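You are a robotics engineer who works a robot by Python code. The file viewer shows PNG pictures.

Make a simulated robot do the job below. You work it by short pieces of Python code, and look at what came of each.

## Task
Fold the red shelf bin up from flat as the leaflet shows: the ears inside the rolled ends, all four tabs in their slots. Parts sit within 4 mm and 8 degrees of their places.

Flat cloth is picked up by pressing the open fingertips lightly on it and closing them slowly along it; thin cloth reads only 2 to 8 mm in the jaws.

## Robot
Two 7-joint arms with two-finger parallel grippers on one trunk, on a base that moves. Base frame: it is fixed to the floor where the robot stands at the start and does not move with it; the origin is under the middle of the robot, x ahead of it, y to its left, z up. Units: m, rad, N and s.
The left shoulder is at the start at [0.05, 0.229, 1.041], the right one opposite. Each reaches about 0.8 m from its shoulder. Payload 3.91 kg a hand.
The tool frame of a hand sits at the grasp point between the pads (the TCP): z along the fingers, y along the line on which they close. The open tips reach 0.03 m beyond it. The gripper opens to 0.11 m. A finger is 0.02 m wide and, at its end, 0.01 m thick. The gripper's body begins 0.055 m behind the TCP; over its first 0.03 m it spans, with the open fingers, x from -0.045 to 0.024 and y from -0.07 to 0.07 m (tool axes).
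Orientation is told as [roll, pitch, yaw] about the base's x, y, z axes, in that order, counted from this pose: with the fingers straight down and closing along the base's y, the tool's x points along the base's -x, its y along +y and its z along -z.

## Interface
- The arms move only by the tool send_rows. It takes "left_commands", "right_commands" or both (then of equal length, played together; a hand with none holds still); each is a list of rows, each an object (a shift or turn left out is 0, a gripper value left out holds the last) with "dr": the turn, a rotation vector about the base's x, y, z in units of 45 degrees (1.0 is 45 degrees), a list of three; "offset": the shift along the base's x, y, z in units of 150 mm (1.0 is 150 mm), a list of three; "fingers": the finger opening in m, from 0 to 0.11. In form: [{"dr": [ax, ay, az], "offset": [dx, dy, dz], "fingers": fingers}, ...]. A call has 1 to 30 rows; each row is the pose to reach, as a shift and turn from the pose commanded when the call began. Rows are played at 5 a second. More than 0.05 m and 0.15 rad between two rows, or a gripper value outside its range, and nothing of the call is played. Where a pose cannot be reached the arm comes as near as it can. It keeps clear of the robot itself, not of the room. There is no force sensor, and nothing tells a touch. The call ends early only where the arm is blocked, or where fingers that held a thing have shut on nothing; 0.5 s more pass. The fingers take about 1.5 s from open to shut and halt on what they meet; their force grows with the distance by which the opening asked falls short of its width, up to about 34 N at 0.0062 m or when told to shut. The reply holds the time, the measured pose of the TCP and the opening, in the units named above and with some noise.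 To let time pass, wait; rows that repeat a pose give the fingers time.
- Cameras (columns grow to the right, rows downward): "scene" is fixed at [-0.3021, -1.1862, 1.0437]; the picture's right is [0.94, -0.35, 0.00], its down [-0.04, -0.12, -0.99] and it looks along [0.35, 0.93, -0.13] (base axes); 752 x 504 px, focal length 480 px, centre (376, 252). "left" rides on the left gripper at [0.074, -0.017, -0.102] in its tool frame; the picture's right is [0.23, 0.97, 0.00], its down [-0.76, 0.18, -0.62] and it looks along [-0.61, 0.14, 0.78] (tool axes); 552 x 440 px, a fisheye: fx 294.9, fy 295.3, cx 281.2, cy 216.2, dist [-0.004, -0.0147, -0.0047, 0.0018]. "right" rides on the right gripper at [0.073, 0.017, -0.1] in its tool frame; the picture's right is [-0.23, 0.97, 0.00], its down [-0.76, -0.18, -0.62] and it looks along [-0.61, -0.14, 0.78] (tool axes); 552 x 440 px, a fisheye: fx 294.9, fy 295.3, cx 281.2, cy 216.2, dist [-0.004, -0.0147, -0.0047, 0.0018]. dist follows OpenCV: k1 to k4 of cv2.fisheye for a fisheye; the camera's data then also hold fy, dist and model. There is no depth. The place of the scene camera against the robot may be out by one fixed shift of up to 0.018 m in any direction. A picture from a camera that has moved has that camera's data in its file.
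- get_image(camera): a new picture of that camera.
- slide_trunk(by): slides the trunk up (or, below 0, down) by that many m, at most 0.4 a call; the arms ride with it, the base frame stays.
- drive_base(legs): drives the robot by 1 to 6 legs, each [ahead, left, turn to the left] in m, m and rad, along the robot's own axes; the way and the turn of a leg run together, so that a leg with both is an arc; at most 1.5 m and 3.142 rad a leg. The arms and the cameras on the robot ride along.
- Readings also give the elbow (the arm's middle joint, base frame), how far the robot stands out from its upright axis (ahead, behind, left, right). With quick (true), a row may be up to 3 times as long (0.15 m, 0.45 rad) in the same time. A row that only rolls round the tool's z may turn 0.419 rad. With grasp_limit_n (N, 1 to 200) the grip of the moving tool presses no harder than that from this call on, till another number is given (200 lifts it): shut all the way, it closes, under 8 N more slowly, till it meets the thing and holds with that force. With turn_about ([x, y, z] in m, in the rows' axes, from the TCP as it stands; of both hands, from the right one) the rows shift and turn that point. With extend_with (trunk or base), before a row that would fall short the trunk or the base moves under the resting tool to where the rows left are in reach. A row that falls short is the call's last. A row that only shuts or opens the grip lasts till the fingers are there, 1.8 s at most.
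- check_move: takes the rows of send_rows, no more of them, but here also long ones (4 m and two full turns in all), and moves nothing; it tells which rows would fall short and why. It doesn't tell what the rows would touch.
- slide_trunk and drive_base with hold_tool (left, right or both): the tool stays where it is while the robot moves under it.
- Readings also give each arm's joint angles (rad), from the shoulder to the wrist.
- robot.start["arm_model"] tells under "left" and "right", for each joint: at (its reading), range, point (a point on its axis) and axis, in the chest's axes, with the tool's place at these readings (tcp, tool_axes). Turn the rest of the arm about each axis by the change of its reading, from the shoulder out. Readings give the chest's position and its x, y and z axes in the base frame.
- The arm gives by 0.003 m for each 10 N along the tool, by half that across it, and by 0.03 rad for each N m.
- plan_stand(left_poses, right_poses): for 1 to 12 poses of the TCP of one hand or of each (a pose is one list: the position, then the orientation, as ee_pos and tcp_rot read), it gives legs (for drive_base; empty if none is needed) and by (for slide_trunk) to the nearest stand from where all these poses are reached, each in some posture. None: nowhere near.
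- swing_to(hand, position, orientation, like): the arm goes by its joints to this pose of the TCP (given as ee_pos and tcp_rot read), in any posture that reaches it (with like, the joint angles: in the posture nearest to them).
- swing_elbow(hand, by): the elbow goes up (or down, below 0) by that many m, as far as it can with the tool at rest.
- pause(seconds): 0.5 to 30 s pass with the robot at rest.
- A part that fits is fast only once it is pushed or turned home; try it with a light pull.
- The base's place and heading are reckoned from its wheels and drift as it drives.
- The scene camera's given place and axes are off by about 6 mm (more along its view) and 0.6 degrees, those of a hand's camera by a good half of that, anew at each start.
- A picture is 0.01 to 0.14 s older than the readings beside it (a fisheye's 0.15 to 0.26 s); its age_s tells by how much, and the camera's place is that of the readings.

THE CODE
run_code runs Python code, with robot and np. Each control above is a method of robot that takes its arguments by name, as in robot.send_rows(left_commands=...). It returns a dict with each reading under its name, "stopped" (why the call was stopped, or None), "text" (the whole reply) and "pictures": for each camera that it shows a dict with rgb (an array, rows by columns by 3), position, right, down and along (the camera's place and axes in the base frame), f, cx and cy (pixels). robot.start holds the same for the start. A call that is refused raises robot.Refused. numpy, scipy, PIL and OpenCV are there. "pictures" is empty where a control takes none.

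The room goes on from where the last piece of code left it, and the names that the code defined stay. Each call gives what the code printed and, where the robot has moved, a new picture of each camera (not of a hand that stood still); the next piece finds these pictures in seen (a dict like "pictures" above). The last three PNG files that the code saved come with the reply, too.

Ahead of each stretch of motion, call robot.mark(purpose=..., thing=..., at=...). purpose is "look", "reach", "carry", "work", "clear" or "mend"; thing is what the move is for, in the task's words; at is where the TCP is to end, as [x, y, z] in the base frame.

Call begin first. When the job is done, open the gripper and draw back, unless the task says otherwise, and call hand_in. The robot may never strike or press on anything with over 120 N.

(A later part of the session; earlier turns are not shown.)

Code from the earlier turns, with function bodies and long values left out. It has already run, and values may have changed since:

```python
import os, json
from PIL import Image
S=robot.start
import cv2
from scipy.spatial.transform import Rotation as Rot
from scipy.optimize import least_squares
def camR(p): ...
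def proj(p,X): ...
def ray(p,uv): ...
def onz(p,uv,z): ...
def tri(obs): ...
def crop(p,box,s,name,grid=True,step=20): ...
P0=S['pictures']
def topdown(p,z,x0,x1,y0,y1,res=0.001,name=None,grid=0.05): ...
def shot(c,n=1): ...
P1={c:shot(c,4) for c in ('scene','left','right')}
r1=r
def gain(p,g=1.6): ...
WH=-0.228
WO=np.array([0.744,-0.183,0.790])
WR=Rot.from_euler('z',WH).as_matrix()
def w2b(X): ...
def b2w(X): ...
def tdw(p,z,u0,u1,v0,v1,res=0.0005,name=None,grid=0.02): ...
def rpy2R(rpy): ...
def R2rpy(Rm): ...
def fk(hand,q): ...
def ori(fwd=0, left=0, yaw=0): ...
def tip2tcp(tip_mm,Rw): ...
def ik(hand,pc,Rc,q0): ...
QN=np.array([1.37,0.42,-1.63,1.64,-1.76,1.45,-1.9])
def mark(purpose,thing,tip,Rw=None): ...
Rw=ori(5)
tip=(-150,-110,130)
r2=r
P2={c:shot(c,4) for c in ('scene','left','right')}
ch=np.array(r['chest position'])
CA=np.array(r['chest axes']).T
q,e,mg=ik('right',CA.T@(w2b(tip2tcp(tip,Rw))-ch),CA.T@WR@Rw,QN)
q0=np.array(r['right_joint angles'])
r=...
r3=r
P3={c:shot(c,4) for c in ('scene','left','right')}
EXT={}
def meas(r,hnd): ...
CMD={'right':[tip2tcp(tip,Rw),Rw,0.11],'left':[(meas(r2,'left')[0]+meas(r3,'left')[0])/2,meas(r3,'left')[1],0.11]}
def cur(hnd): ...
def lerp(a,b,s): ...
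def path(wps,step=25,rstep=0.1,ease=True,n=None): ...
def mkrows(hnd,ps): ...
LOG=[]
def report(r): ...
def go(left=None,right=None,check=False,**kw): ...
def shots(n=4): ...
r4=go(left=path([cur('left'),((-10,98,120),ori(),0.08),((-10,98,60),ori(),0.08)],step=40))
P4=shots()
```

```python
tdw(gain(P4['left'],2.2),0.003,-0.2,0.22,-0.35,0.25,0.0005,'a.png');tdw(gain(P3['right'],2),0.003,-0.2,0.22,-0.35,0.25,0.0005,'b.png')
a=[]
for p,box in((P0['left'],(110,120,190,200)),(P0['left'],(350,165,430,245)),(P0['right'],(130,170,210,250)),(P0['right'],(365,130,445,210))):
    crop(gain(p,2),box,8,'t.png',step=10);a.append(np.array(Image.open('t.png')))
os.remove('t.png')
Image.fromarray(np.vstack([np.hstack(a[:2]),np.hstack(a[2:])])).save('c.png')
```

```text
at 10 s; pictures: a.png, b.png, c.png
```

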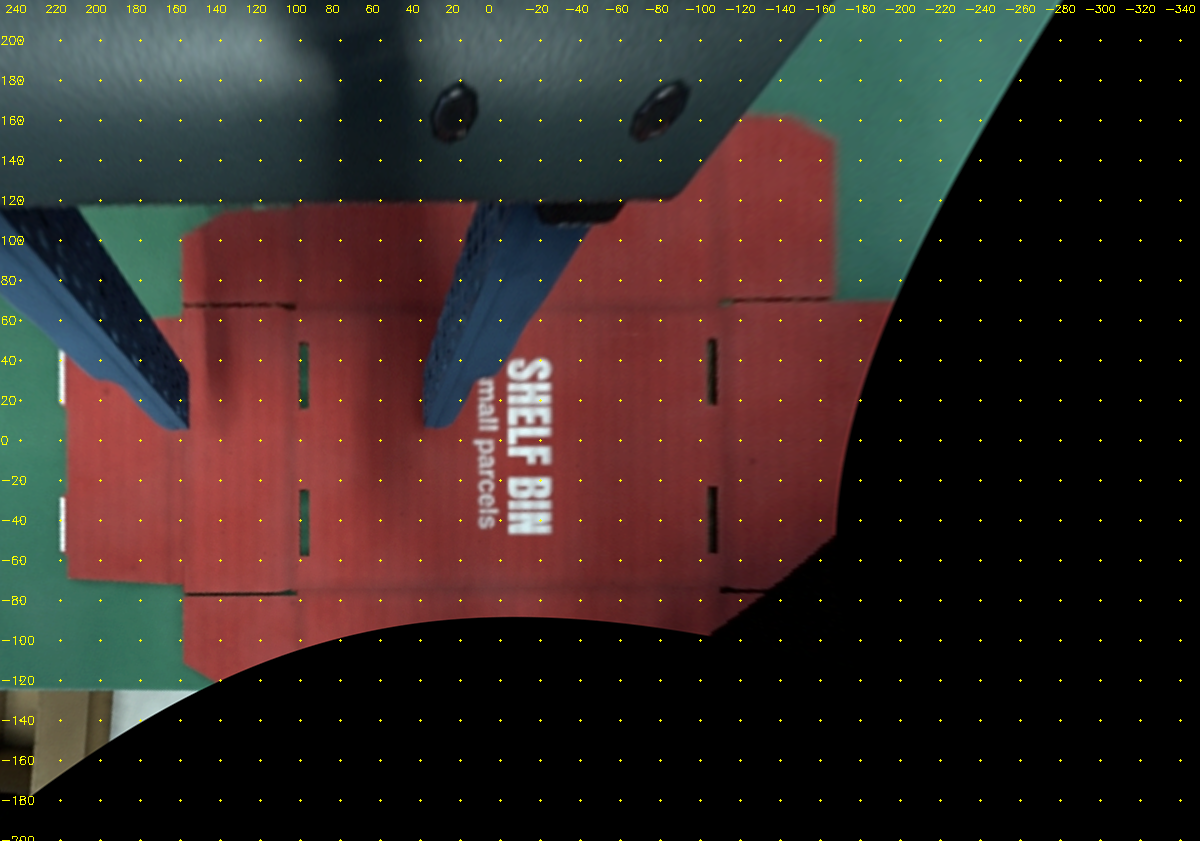

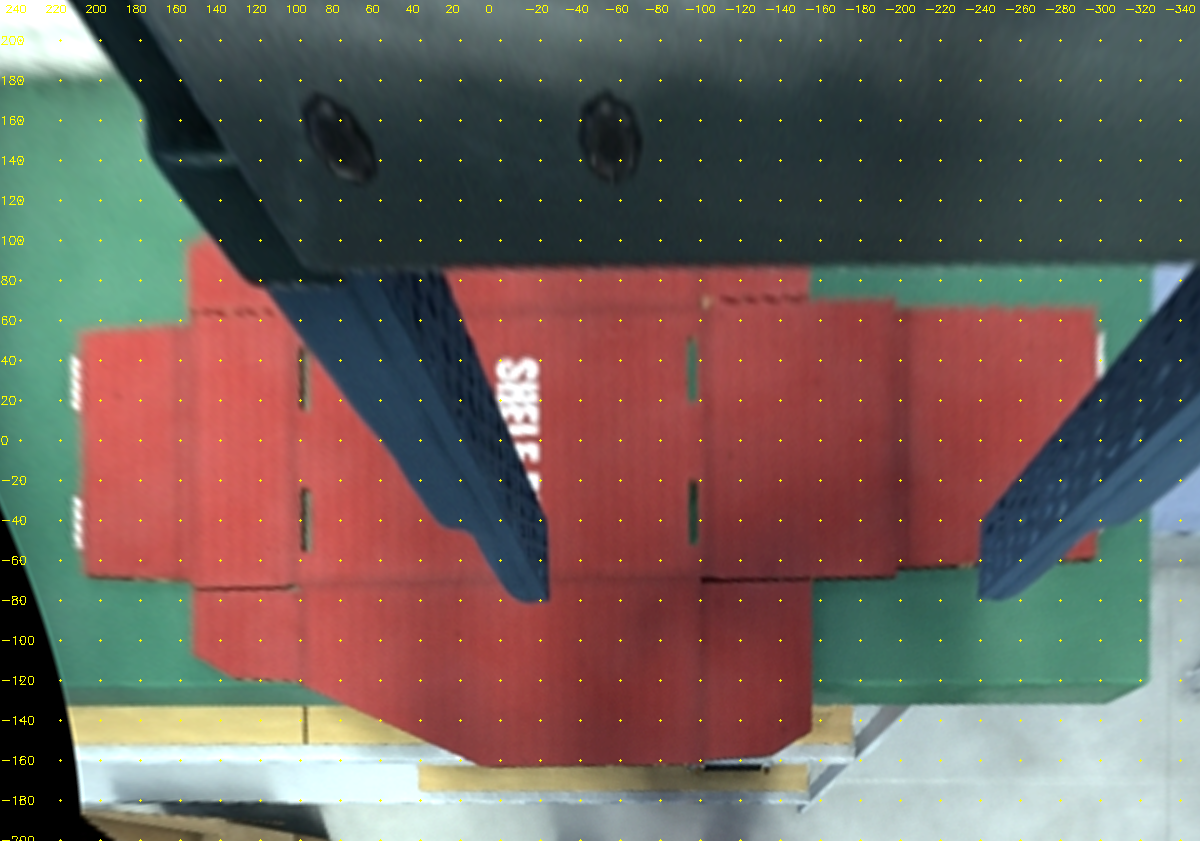

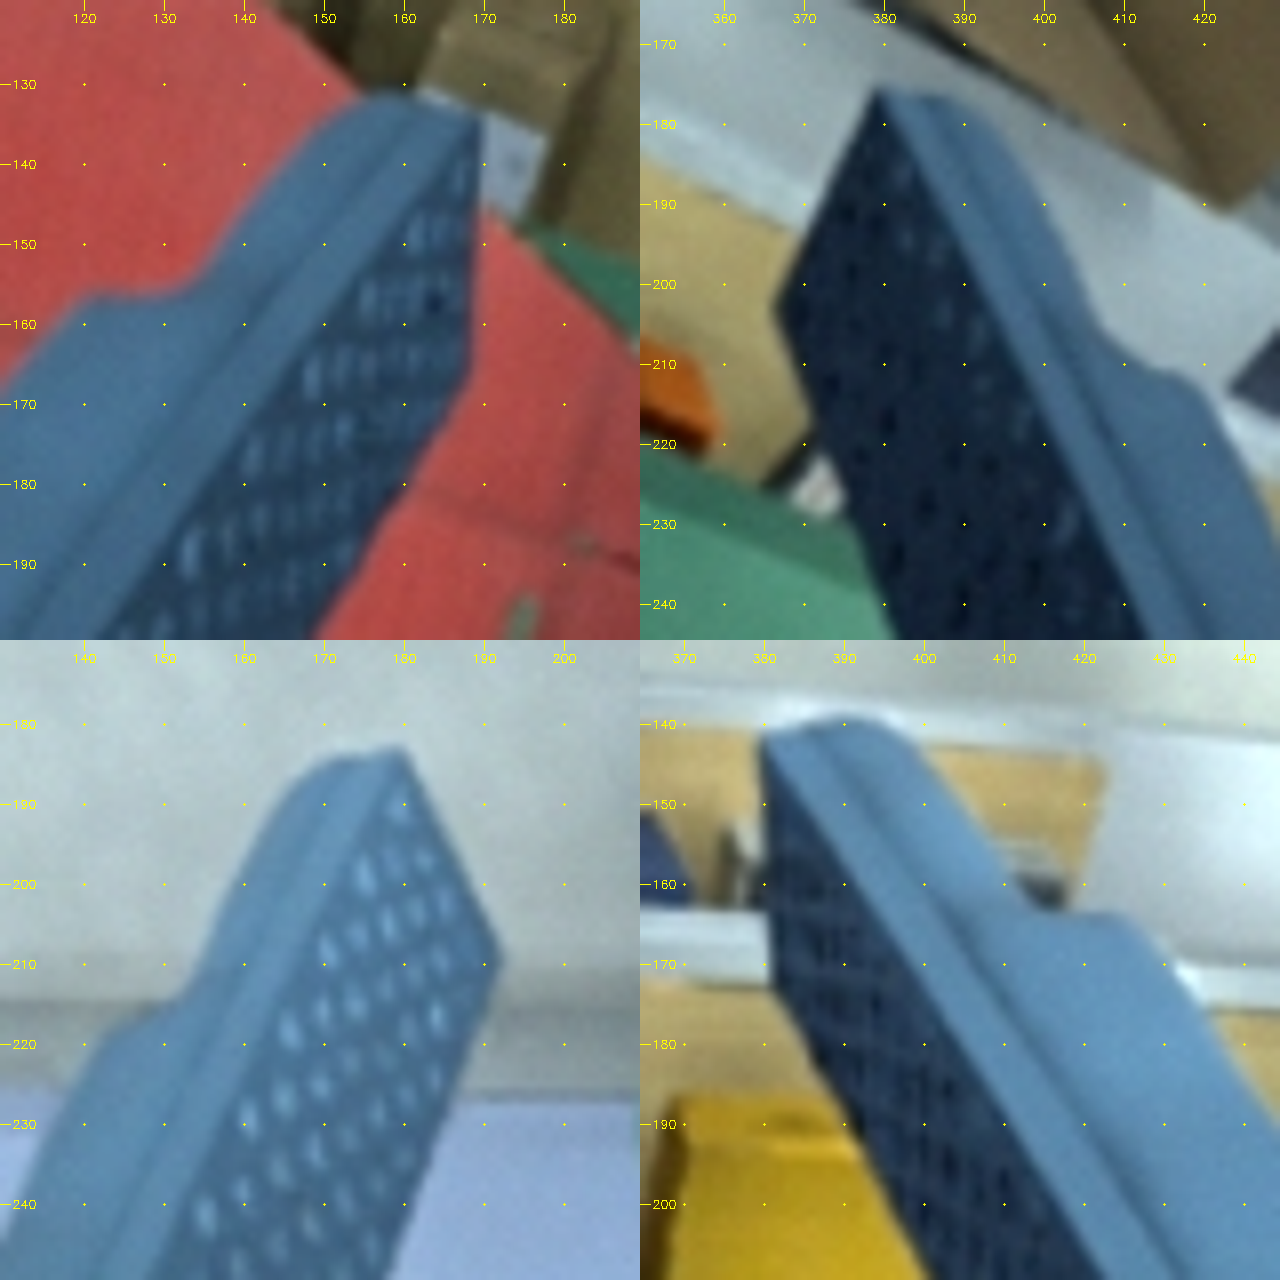

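```python
def r2px(p,cr): return proj(p,w2b([0.22-cr[1]*0.0005,0.25-cr[0]*0.0005,0.003]))
F={('left',1):dict(sFF=(305,380.5),sFN=(305,523.5),sBF=(700.5,377.5),tFF=(69.5,381.5),tFN=(69.5,525),tBF=(1112,375),iFF=(74,328.5),iFN=(74.5,576),iBF=(1108,323),kF=(484,124.5),eBF=(821,154),eBF0=(821,310),eFF=(186.5,244)),
('right',1):dict(sFF=(300,368.5),sFN=(300.5,510),sBN=(690,508),tFF=(70.5,368),tFN=(70.5,511),tBF=(1090.5,367),tBN=(1090,505.5),iFF=(76,317),iFN=(77,562),iBF=(1086.5,315),iBN=(1086,559),kN=(482,757.5),eBF=(807,150),eBF0=(807,301),eBN=(807,725),eBN0=(807,575.5)),
('left',4):dict(sFF=(303.5,375),sFN=(304,523),sBF=(712.5,372),sBN=(713,519.5),tFN=(62,524),iFN=(66,578),eBF=(836,141),eBF0=(835,301),eFF=(182,236)),
('right',3):dict(sFF=(305,378),sFN=(306,520),sBF=(692.5,370),sBN=(693,512),tFF=(76,383),tFN=(78,523),iFF=(81,331),iFN=(83,575),iBF=(1097,309),iBN=(1098,560),kN=(482,767),eBN=(813,731),eBN0=(813,577))}
PS={1:P1,3:P3,4:P4}
OBS=[(c,i,k,r2px(PS[i][c],cr)) for (c,i),d in F.items() for k,cr in d.items()]
OBS+=[('scene',1,'iBN',np.array((655,310.5))),('scene',1,'iBF',np.array((706.5,309.5))),('scene',1,'eBN0',np.array((611,296.3))),('scene',1,'eBF',np.array((691,295.3))),('scene',1,'iFN',np.array((543.5,272.5))),('scene',1,'tBF',np.array((696.5,309.7)))]
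names=sorted({o[2] for o in OBS})
X0=np.array([np.mean([b2w(onz(PS[i][c],uv,0.793)) for c,i,k,uv in OBS if k==n and c!='scene'],0)[:2] for n in names])
def corr(p,x):
    q=dict(p);Rc=camR(p);q['position']=p['position']+Rc@x[:3];Rn=Rc@Rot.from_rotvec(x[3:6]).as_matrix()
    q['right'],q['down'],q['along']=Rn.T;return q
TIPS={'left':[((0.01,-0.055,0.03),(169.7,133.7)),((-0.01,-0.055,0.03),(168.2,166)),((0.01,0.055,0.03),(379.3,175.3)),((-0.01,0.055,0.03),(365.8,203))],
'right':[((0.01,-0.055,0.03),(180,182.5)),((-0.01,-0.055,0.03),(192.7,209.5)),((0.01,0.055,0.03),(379.2,141.3)),((-0.01,0.055,0.03),(380.8,173.3))]}
def toolcam(hnd):
    q=dict(P0[hnd]);q['position']=EXT[hnd][0];q['right'],q['down'],q['along']=EXT[hnd][1].T;return q
ci={'left':0,'right':1,'scene':2};vi={k:i for i,k in enumerate(F)}
def res(x):
    cc=x[:18].reshape(3,6);z=x[18];vv=x[19:43].reshape(4,6);XY=x[43:].reshape(-1,2);o=[]
    for c,i,k,uv in OBS:
        p=corr(PS[i][c],cc[ci[c]])
        if c!='scene': p=corr(p,vv[vi[c,i]])
        o+=list((proj(p,w2b([*XY[names.index(k)],z]))-uv)/0.5)
    for hnd in TIPS:
        for X,uv in TIPS[hnd]: o+=list((proj(corr(toolcam(hnd),cc[ci[hnd]]),X)-uv)/1.2)
    o+=list((cc/np.array([[.002]*3+[.004]*3]*2+[[.012]*3+[.007]*3])).ravel())+list((vv/np.array([.0007]*3+[.0015]*3)).ravel())
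    return np.array(o)
s=least_squares(res,np.r_[np.zeros(18),0.003,np.zeros(24),X0.ravel()],x_scale=1e-3)
cov=np.linalg.inv(s.jac.T@s.jac)
print(np.sqrt(np.mean(s.fun**2)),s.x[:18].reshape(3,6),'z',s.x[18],np.sqrt(cov[18,18]));print(s.x[19:43].reshape(4,6))
for n,xy in zip(names,s.x[43:].reshape(-1,2)):print(n,np.round(xy*1000,1))
print(np.round(s.fun[len(OBS)*2:len(OBS)*2+16]*1.2,1))
CC={c:s.x[:18].reshape(3,6)[i] for c,i in ci.items()}
```

```text
0.6748624503514841 [[ 0.0041  0.0004  0.0026  0.0021  0.0035  0.003 ]
 [-0.0001 -0.0007 -0.0058  0.0038  0.0068  0.004 ]
 [ 0.0051 -0.001   0.003   0.0066 -0.005  -0.0073]] z 0.009305259210172591 0.0011375099539590755
[[-0.     -0.0004 -0.0005  0.001   0.0001  0.0002]
 [-0.0007 -0.0004 -0.0007  0.0007 -0.0005 -0.0034]
 [-0.0002 -0.0003  0.0005 -0.0001 -0.0001  0.    ]
 [ 0.001   0.0009  0.0006 -0.0006  0.0017  0.0043]]
eBF [ 137.2 -149.8]
eBF0 [  61.7 -149.9]
eBN [-149.8 -151. ]
eBN0 [ -74.7 -150.7]
eFF [ 93.9 160.2]
iBF [  55.2 -289.5]
iBN [ -66.7 -289.9]
iFF [ 52.9 215.6]
iFN [-69.  215.7]
kF [152.2  14.6]
kN [-166.9   12.9]
sBF [ 28.5 -91.6]
sBN [-41.5 -92.1]
sFF [ 27.5 102.2]
sFN [-42.9 102.1]
tBF [  29.3 -291.6]
tBN [ -40.  -291.3]
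tFF [ 27. 218.]
tFN [-43.4 217.8]
[ 0.5 -1.   0.7  1.1  0.1 -0.2 -0.2  1.5 -1.1 -0.2 -0.3  0.6  0.2 -1.1  0.5 -0.3]
at 10 s; pictures: none, as the robot has not moved
```

```python
def setW(newO,newH):
    global WO,WH,WR
    old={k:(w2b(v[0]),WR@v[1],v[2]) for k,v in CMD.items()}
    WO=np.array(newO);WH=newH;WR=Rot.from_euler('z',WH).as_matrix()
    for k,v in old.items(): CMD[k]=[b2w(v[0]),WR.T@v[1],v[2]]
setW(w2b([-0.007,0.005,0.0063]),WH+0.005)
def cal(P): return {c:corr(p,CC[c]) for c,p in P.items()}
def campose(P,hnd):
    Rt=camR(P[hnd])@EXT[hnd][1].T;p=P[hnd]['position']-Rt@EXT[hnd][0]
    return (b2w(p)+0.03*(WR.T@Rt)[:,2])*1000
G=dict(a=67.,b=102.5,H=92.5,h=50.,vk=9.,e=53.,Hb=94.5,Hf=52.,s=7.,Ib=90.7,If=49.,z=2.)
def T(R=np.eye(3),t=(0,0,0)):
    M=np.eye(4);M[:3,:3]=R;M[:3,3]=t;return M
def Rd(ax,a): return Rot.from_euler(ax,a,degrees=True).as_matrix()
ST=dict(u=0,v=0,yaw=0,N=0,F=0,eFN=0,eFF=0,eBN=0,eBF=0,fA=0,fB=0,fC=0,bA=0,bB=0,bC=0)
def model(st):
    g=G;a,b=g['a'],g['b'];B=T(Rd('z',st['yaw'])@Rd('x',st.get('rx',0))@Rd('y',st.get('ry',0)),(st['u'],st['v'],g['z']+st.get('dz',0)));out={}
    def put(n,M,pts): out[n]=(M@np.c_[pts,np.zeros(len(pts)),np.ones(len(pts))].T).T[:,:3]
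    put('floor',B,[(-a,-b),(a,-b),(a,b),(-a,b)])
    for sg,n in((-1,'N'),(1,'F')):
        M=B@T(Rd('y',-sg*st[n]),(sg*a,0,0))
        put(n,M,[(0,-b),(sg*g['H'],-b),(sg*g['H'],g['vk']),(sg*g['h'],b),(0,b)])
        for sv,m,hh in((1,'F',g['h']),(-1,'B',g['H'])):
            E=M@T(Rd('x',sv*st['e'+m+n]),(0,sv*b,0))
            put('e'+m+n,E,[(sg*1.5,0),(sg*(hh-1.5),0),(sg*(hh-3.5),sv*(g['e']-19)),(sg*(hh-16),sv*g['e']),(sg*1.5,sv*g['e'])])
            put('s'+m+n,B,[(sg*19.5,sv*94.7),(sg*51,sv*94.7),(sg*51,sv*99.5),(sg*19.5,sv*99.5)])
    for sv,n in((1,'f'),(-1,'b')):
        Ho,I=g['H'+n],g['I'+n]
        M=B@T(Rd('x',sv*st[n+'A']),(0,sv*b,0));put(n+'A',M,[(-68,0),(68,0),(68,sv*Ho),(-68,sv*Ho)])
        M=M@T(Rd('x',sv*st[n+'B']),(0,sv*Ho,0));put(n+'B',M,[(-64,0),(64,0),(64,sv*g['s']),(-64,sv*g['s'])])
        M=M@T(Rd('x',sv*st[n+'C']),(0,sv*g['s'],0));put(n+'C',M,[(-63.5,0),(63.5,0),(61,sv*I),(-61,sv*I)])
        for sg in(-1,1): put('t%s%d'%(n,sg),M,[(sg*22.5,sv*I),(sg*48,sv*I),(sg*48,sv*(I+3.5)),(sg*22.5,sv*(I+3.5))])
    return out
def overlay(P,c,st,name,box=None,s=None,g=None,draw=True):
    p=corr(P[c],CC[c])
    if box is None: box=(520,190,752,340) if c=='scene' else (0,0,552,330)
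    s=s or min(1300/(box[2]-box[0]),1000/(box[3]-box[1]))
    g=g or {'scene':1.4,'left':2.2,'right':1.7}[c]
    im=Image.fromarray(gain(p,g)['rgb']).crop(box);im=np.array(im.resize((int(im.width*s),int(im.height*s)),Image.BICUBIC))
    if draw:
      for n,poly in model(st).items():
        pts=np.concatenate([np.linspace(poly[i],poly[(i+1)%len(poly)],8) for i in range(len(poly))])
        uv=(proj(p,w2b(pts/1000))-box[:2]+.5)*s
        for a_,b_ in zip(uv,uv[1:]):
            if np.abs(a_-b_).max()<500: cv2.line(im,tuple(int(x) for x in a_),tuple(int(x) for x in b_),(255,255,0) if n[0]!='e' else (0,255,255),1,cv2.LINE_AA)
    if name: Image.fromarray(im).save(name)
    return im
print(campose(P4,'left'),cur('left')[0],campose(P4,'right'),cur('right')[0],campose(P3,'right'))
def near_pose(th,r,d,tilt,v=-52,f=0.05):
    Rw=ori(tilt);t=np.radians(th)
    Pc=np.array([-67-r*np.cos(t),v,1+r*np.sin(t)])
    return (Pc+10*Rw[:,0]+d*Rw[:,2],Rw,f)
n0=near_pose(0,97,22,30)
pre=(n0[0]+[-22,0,45],n0[1],0.05);pre2=(n0[0]+[-18,0,4],n0[1],0.05)
print(n0[0],pre[0])
rp=path([cur('right'),pre,pre2,n0],step=22)
go(right=rp,check=True)
overlay(P4,'scene',ST,'a.png');overlay(P4,'right',ST,'b.png')
```

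```text
[-4.8063 91.0139 53.6784] [-2.535  93.0138 53.7   ] [-144.8066 -115.1529  123.3045] [-143.5732 -114.2836  123.7   ] [-144.9007 -115.6488  123.4932]
[-161.6603  -52.      -23.0526] [-183.6603  -52.       21.9474]
10 rows: right hand would fall short: row 4, 5, 6, 7, 8, 9 (row 4: joint 4 at its end (1 is at the shoulder); short by 0.019 m and 0.07 rad; another posture of the arm reaches the last pose; with extend_with the robot looks for a place from which the rows are in reach)
at 10 s; pictures: scene, a.png, b.png
```

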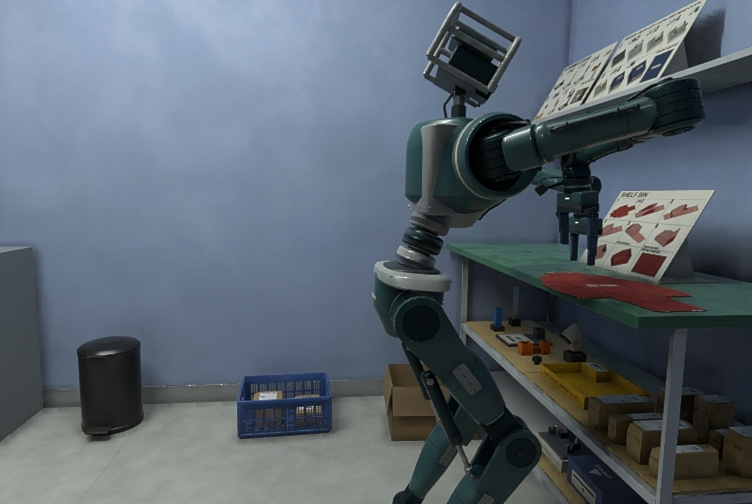

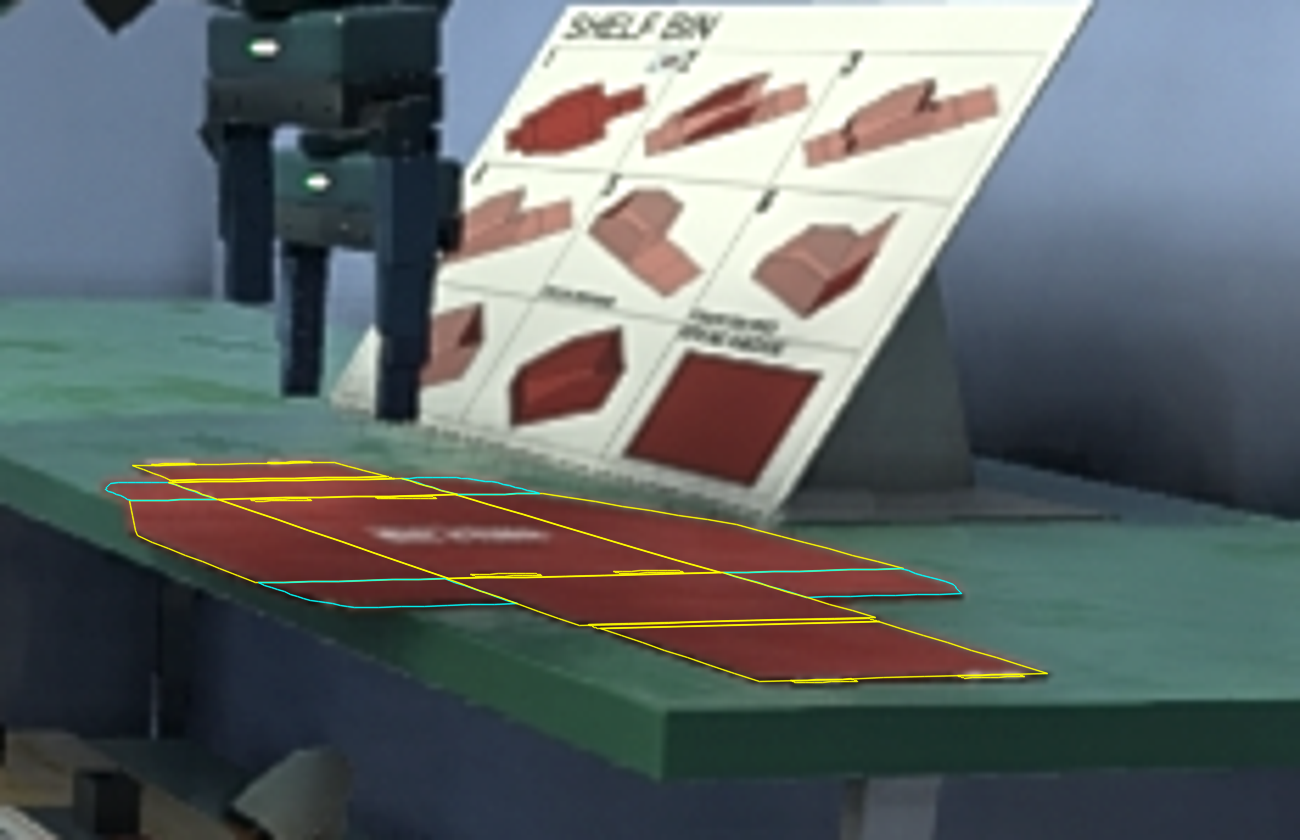

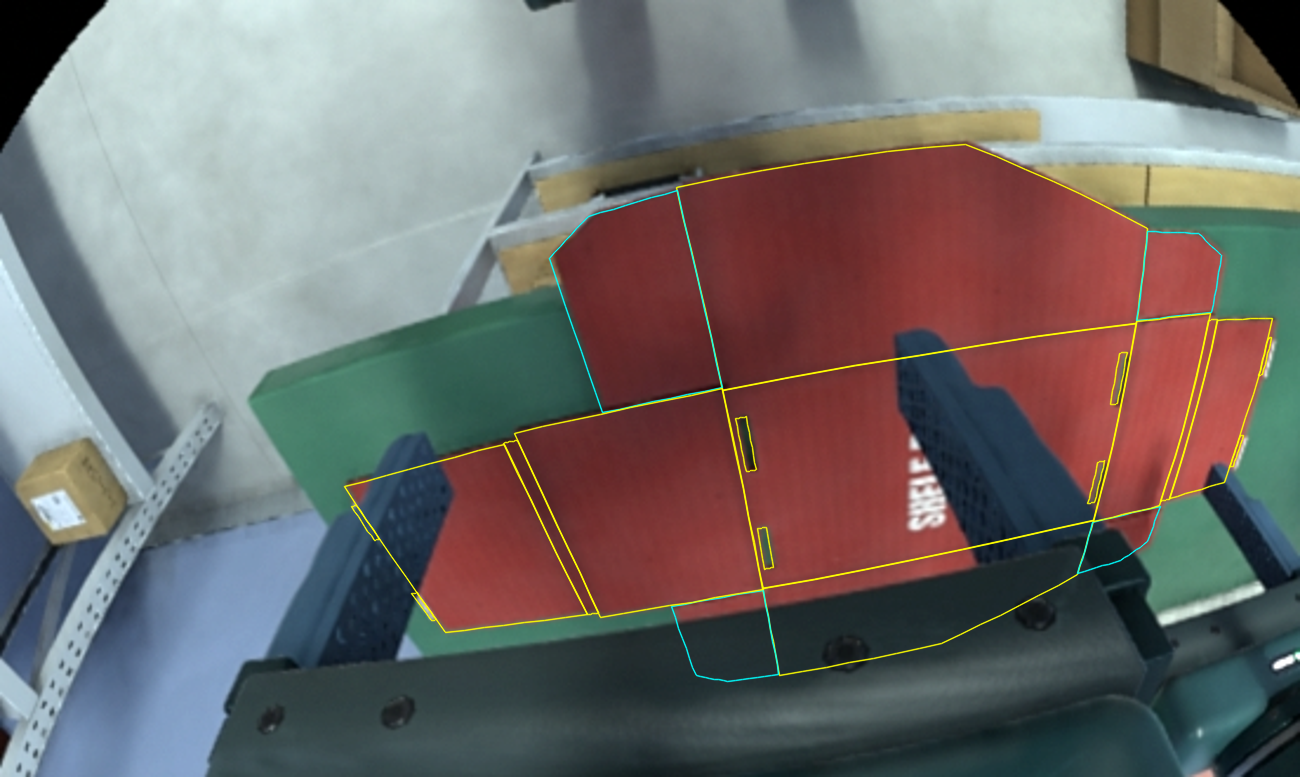

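```python
for tl in(15,20,24):
    n0=near_pose(0,95.5,28,tl)
    pre=(np.array([-178,-58,25]),ori(tl-8),0.05);pre2=(n0[0]+[-10,0,3],n0[1],0.05)
    rp=path([cur('right'),pre,pre2,n0],step=22)
    arc=[near_pose(th,np.interp(th,[0,30,70],[92,91,90]),np.interp(th,[0,35,70],[14,14,30]),tl) for th in range(0,71,10)]
    print(tl,n0[0]);go(right=rp+arc,check=True)
```

```text
15 [-164.9123  -52.      -28.6341]
18 rows: every row is in reach
20 [-162.3204  -52.      -28.7316]
18 rows: every row is in reach
24 [-160.2468  -52.      -28.6466]
18 rows: every row is in reach
at 10 s; pictures: scene
```

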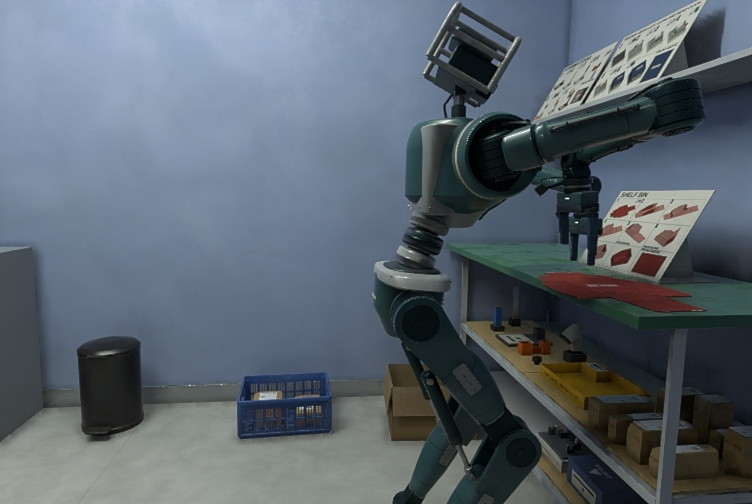

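```python
CMD['left'][0]=CMD['left'][0]+np.array([-0.002,-0.0017,0])
lp=path([cur('left'),((0,97,10),ori(),0.08)],step=12)+[((0,97,z),ori(),0.08) for z in(6,3,0.5,-2,-2)]
mark('reach','near side wall and floor panel of the shelf bin',n0[0],n0[1])
r5=go(left=lp,right=rp)
P5=shots();print(campose(P5,'left'),campose(P5,'right'))
overlay(P5,'left',ST,'a.png');overlay(P5,'right',ST,'b.png');overlay(P5,'scene',ST,'c.png',box=(470,190,752,340))
```

```text
["left joints allow a turn about the tool's z of: [1.047, -4.887]", "right joints allow a turn about the tool's z of: [4.538, -2.443]"]
left tip [ 2.2 97.2  6.5] err [2.2 0.2 8.5] rot err [ 0.1 -0.3 -0.2] grip 0.0801 q [1.524, 0.492, -1.824, 1.705, -1.656, 1.302, -1.918]
right tip [-161.1  -52.7  -29.1] err [-0.8 -0.7 -0.4] rot err [ 0.2 -0.1  0.1] grip 0.0504 q [1.522, 0.204, -2.203, 2.34, -2.407, 1.447, -0.791]
t 12.8 stopped None chest [-446.9    2.2  325.3]
[ 1.6049 96.9759  7.5183] [-160.2434  -52.1462  -29.8962]
at 13 s; pictures: scene, right, left, a.png, b.png, c.png
```

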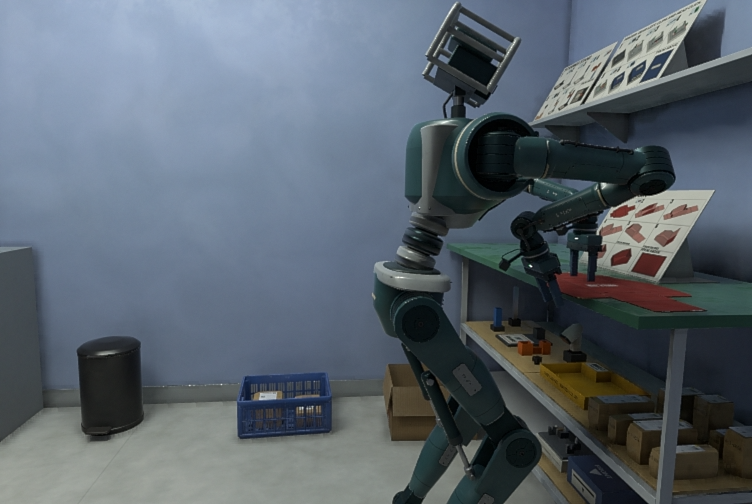

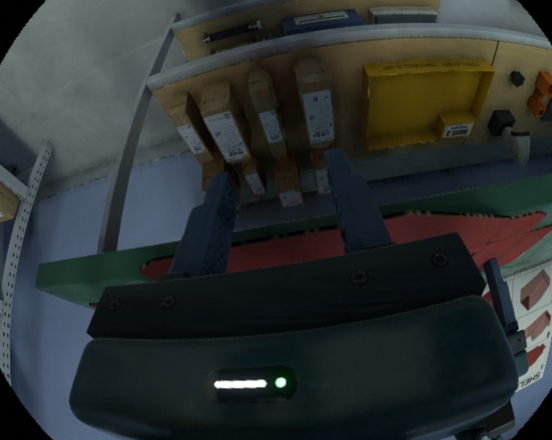

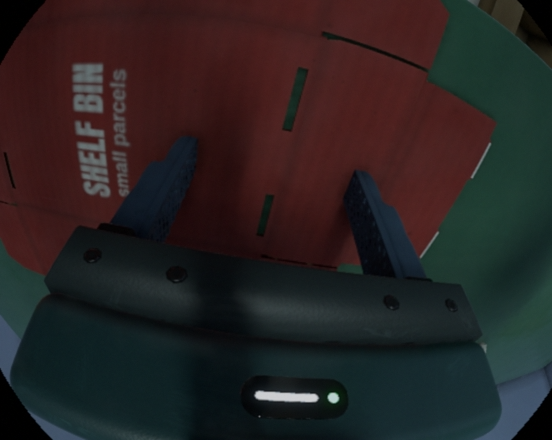

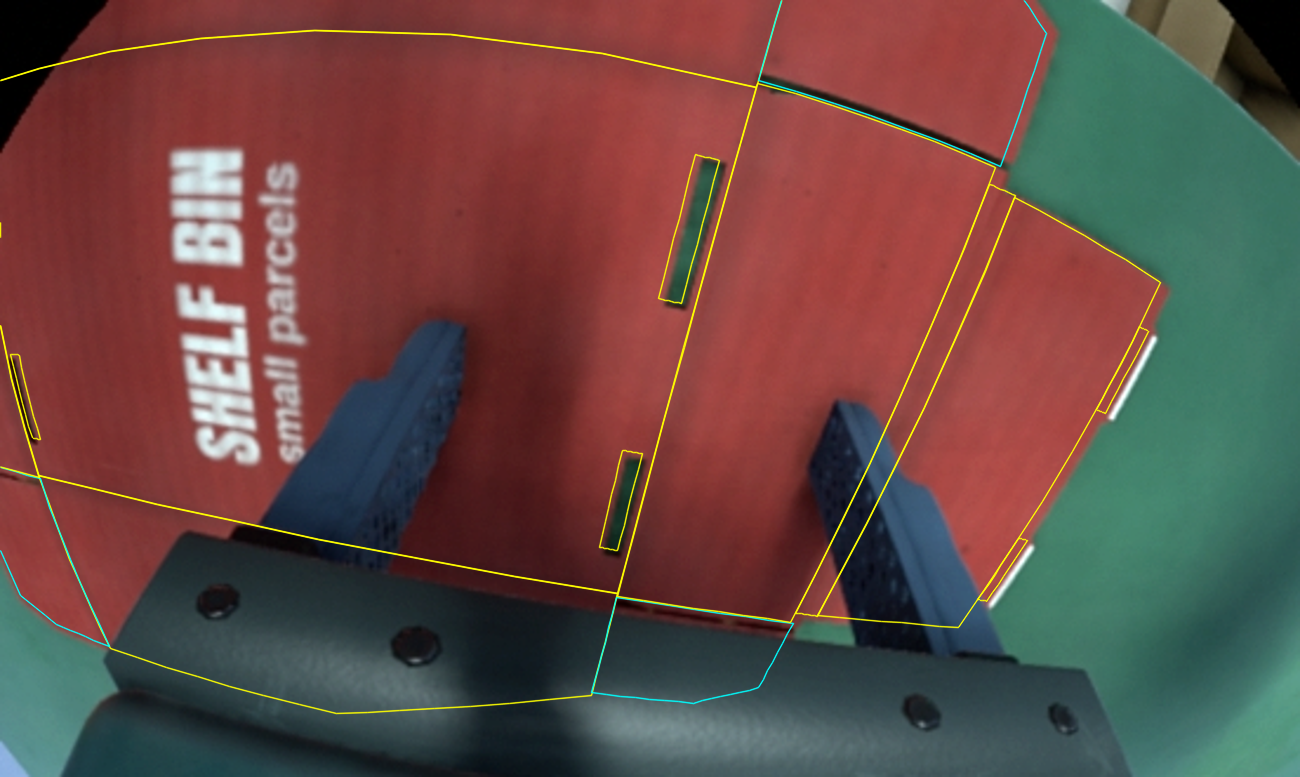

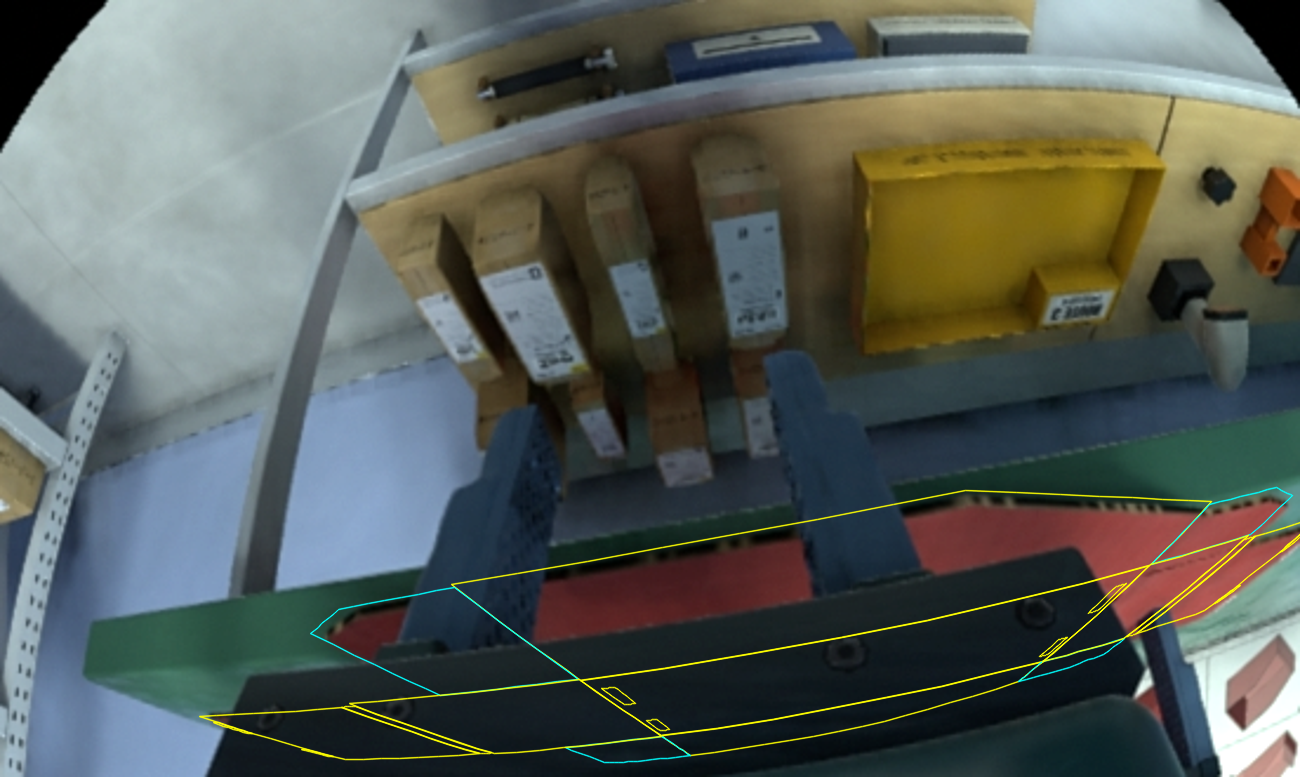

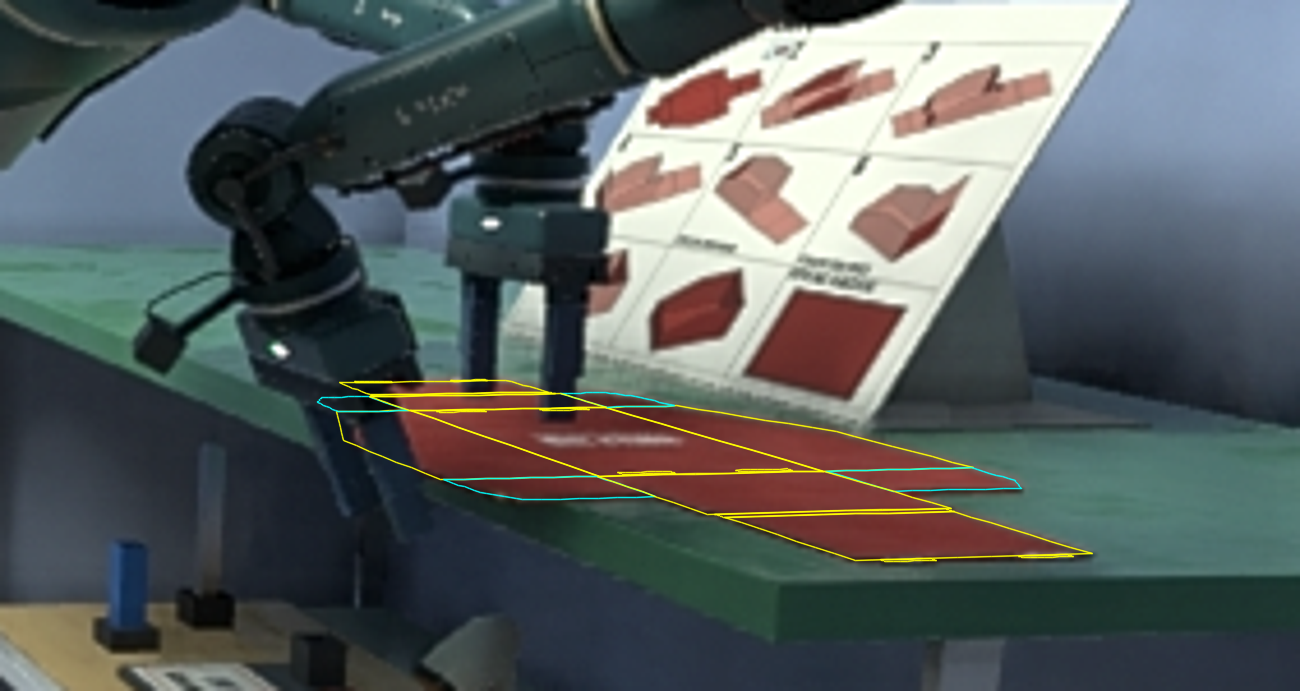

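```python
setW(w2b([0.0005,0.0005,0.003]),WH)
arc=[near_pose(0,92.5,d,24) for d in(20,)]+[near_pose(th,np.interp(th,[0,30,70],[91.7,91,91]),np.interp(th,[0,30,66],[18,18,30]),24) for th in (3,8,14,21,29,37,45,50)]
mark('work','near side wall of the shelf bin',near_pose(115,60,0,24)[0],ori(24))
r6=go(left=[((0.5,96.5,-2),ori(),0.08)],right=arc)
P6=shots();print(campose(P6,'left'),campose(P6,'right'))
ST['N']=50
overlay(P6,'left',ST,'a.png');overlay(P6,'right',ST,'b.png');overlay(P6,'scene',ST,'c.png',box=(470,190,752,340))
```

```text
["left joints allow a turn about the tool's z of: [1.047, -4.887]", "right joints allow a turn about the tool's z of: [4.538, -2.618]"]
left tip [ 2.  95.9  3.4] err [ 1.5 -0.6  5.4] rot err [-0.1 -0.1  0.2] grip 0.0801 q [1.522, 0.49, -1.822, 1.698, -1.651, 1.304, -1.918]
right tip [-126.3  -52.7   45.5] err [-1.7 -0.7  1.4] rot err [0.3 0.1 0.3] grip 0.0504 q [1.723, 0.319, -2.012, 2.386, -2.135, 1.415, -0.972]
t 15.0 stopped None chest [-447.1    1.6  322.2]
[ 1.8003 95.7489  3.7567] [-127.3395  -51.5709   46.3794]
at 15 s; pictures: scene, right, a.png, b.png, c.png
```

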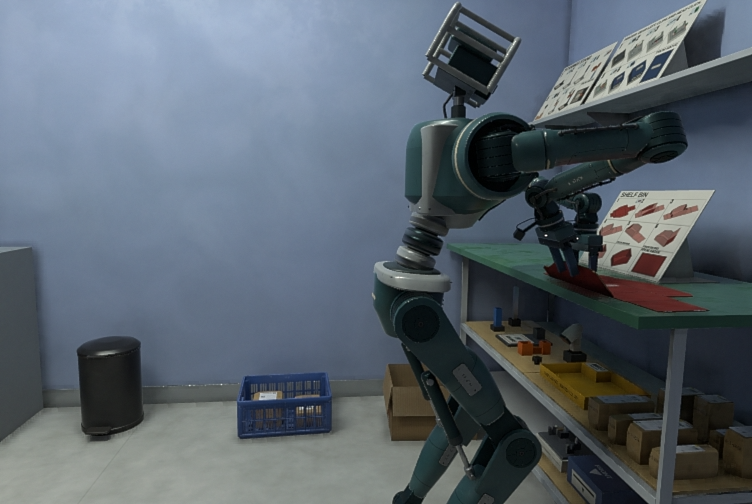

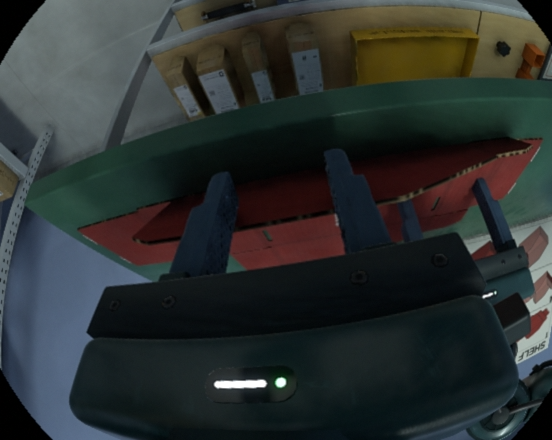

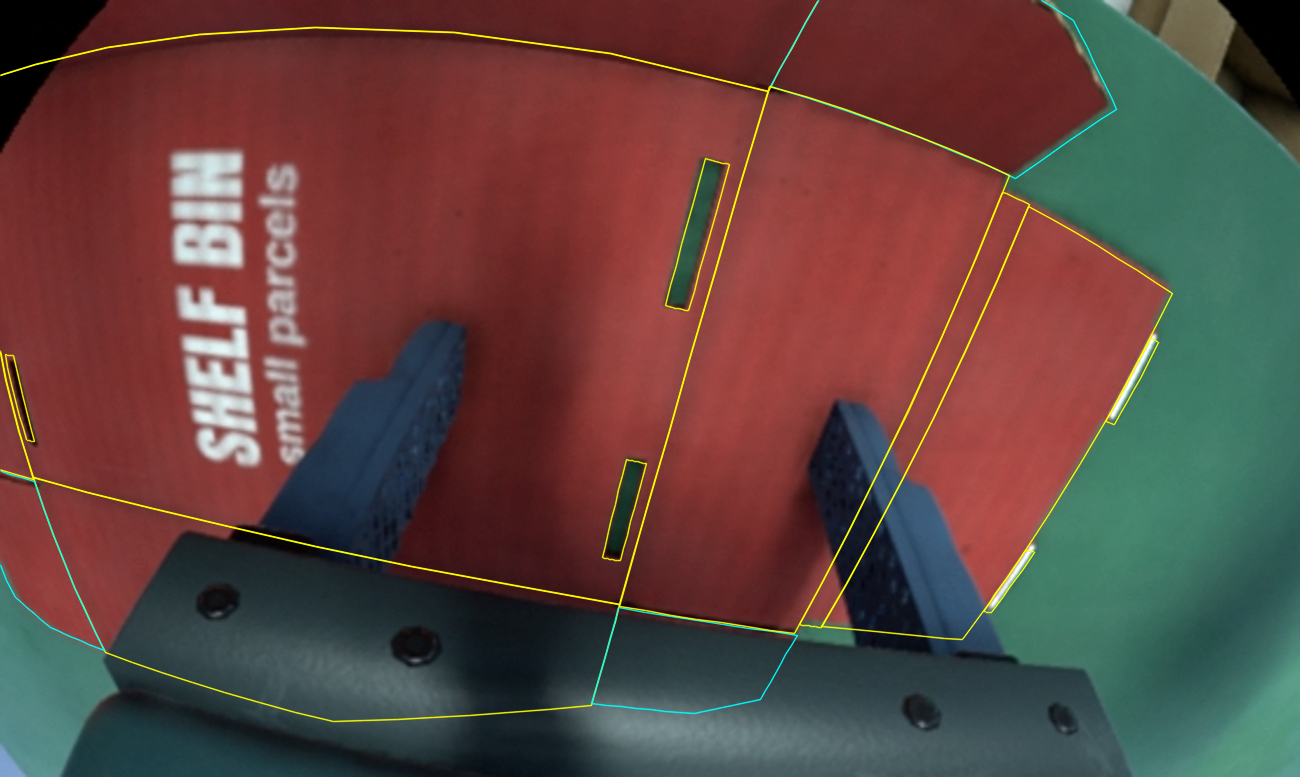

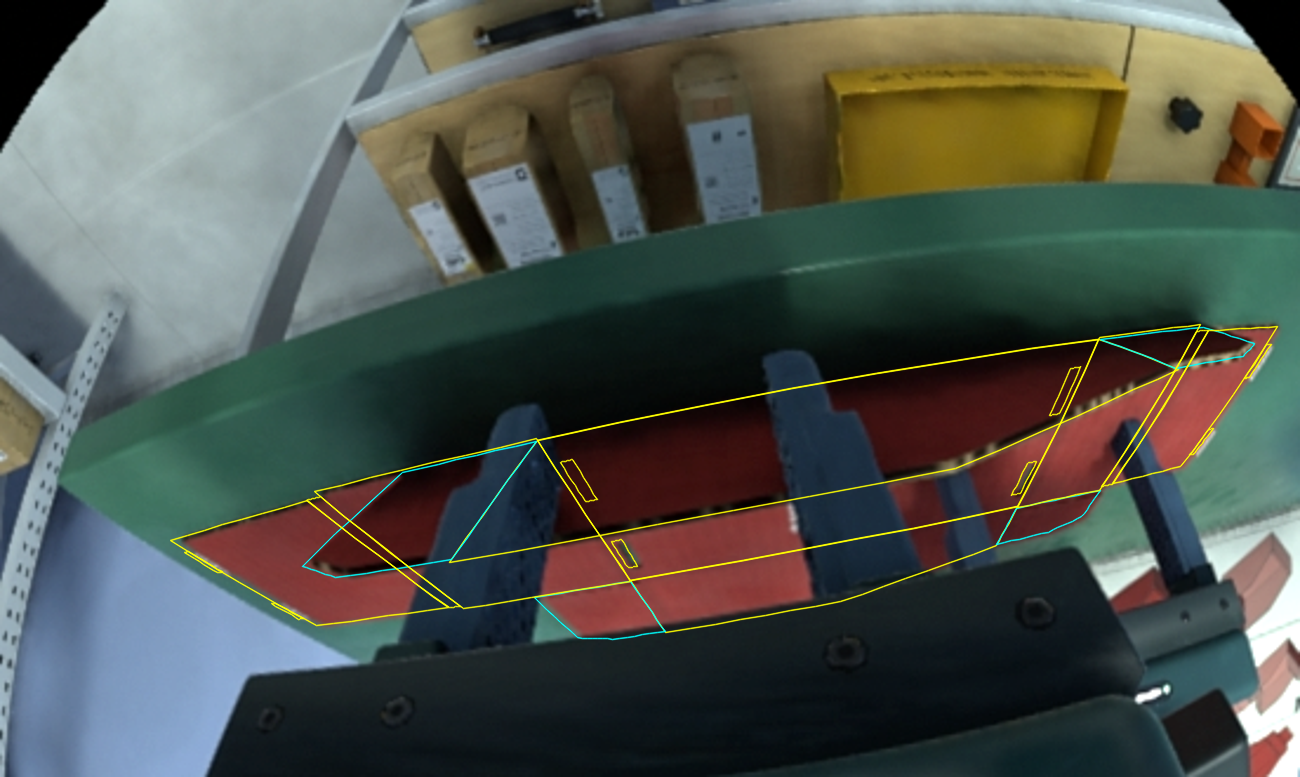

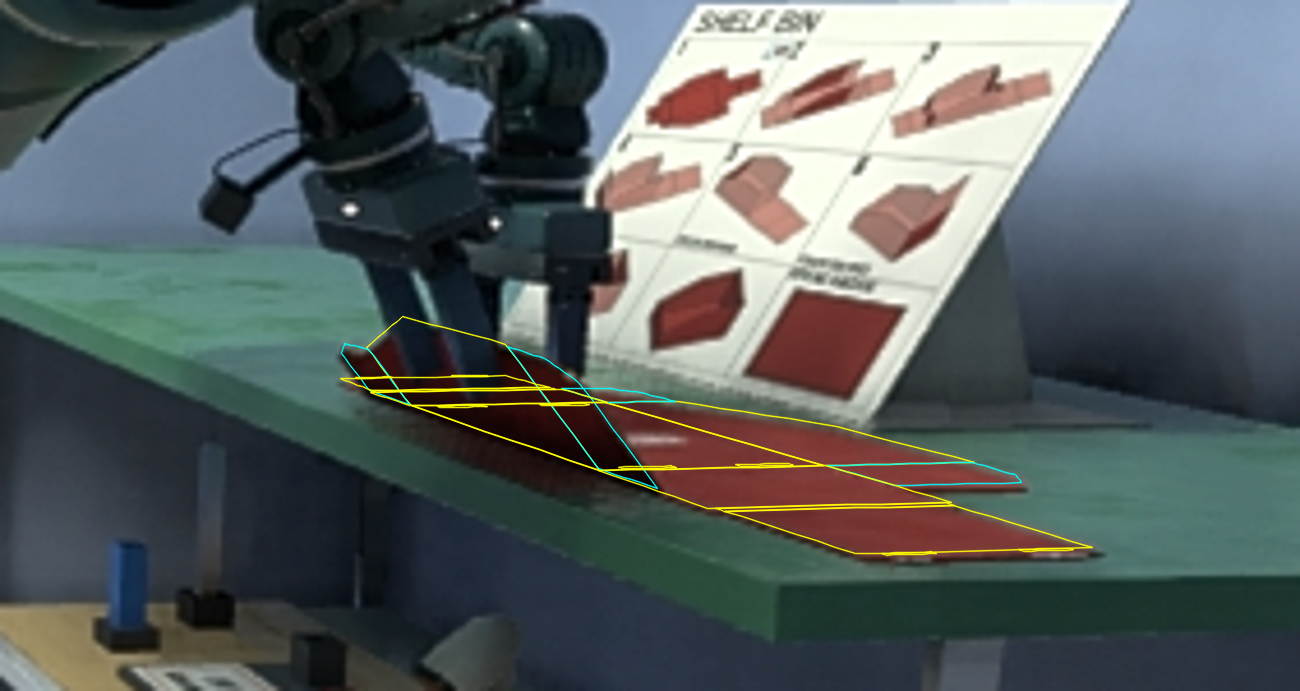

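```python
def near2(th,r=62,tilt=24):
    p=near_pose(th,r,0,tilt);t=np.radians(th)
    return (p[0]+np.array([-np.sin(t),0,-np.cos(t)])*1.5,p[1],p[2])
arc=[near_pose(56,92,27,24),near_pose(66,92,30,24)]+[near2(th,62,np.interp(th,[66,118],[24,12])) for th in (78,90,101,110,116,118,118)]
r7=go(right=arc)
P7=shots()
r8=go(right=[near2(th,66,12) for th in (112,100,88,78,74)])
P8=shots()
ST['N']=118
a=overlay(P7,'scene',ST,None,box=(520,200,720,320));a2=overlay(P7,'left',ST,None)
ST['N']=90
b=overlay(P8,'scene',ST,None,box=(520,200,720,320));b2=overlay(P8,'left',ST,None)
Image.fromarray(np.vstack([a,b])).save('a.png');Image.fromarray(np.vstack([a2,b2])).save('b.png');overlay(P8,'right',ST,'c.png')
```

```text
["right joints allow a turn about the tool's z of: [4.712, -1.571]"]
left tip [ 2.1 96.1  3.4] err [ 1.6 -0.4  5.4] rot err [-0.1 -0.1  0.2] grip 0.0801 q [1.522, 0.49, -1.822, 1.698, -1.651, 1.304, -1.918]
right tip [-48.3 -51.8  54.9] err [0.7 0.2 0.5] rot err [-0.1 -0.1  0.2] grip 0.0504 q [1.747, 0.421, -1.932, 2.046, -1.78, 1.255, -1.478]
t 17.0 stopped None chest [-447.     1.6  322.2]
["right joints allow a turn about the tool's z of: [4.538, -1.745]"]
left tip [ 2.1 96.1  3.4] err [ 1.6 -0.4  5.4] rot err [-0.1  0.1  0.2] grip 0.0801 q [1.524, 0.492, -1.822, 1.698, -1.649, 1.306, -1.918]
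right tip [-97.8 -52.8  62. ] err [-1.4 -0.8  0.1] rot err [0.1 0.2 0.2] grip 0.0504 q [1.78, 0.414, -1.932, 2.206, -1.789, 1.283, -1.318]
t 18.5 stopped None chest [-446.8    1.7  321.8]
at 18 s; pictures: scene, right, a.png, b.png, c.png
```

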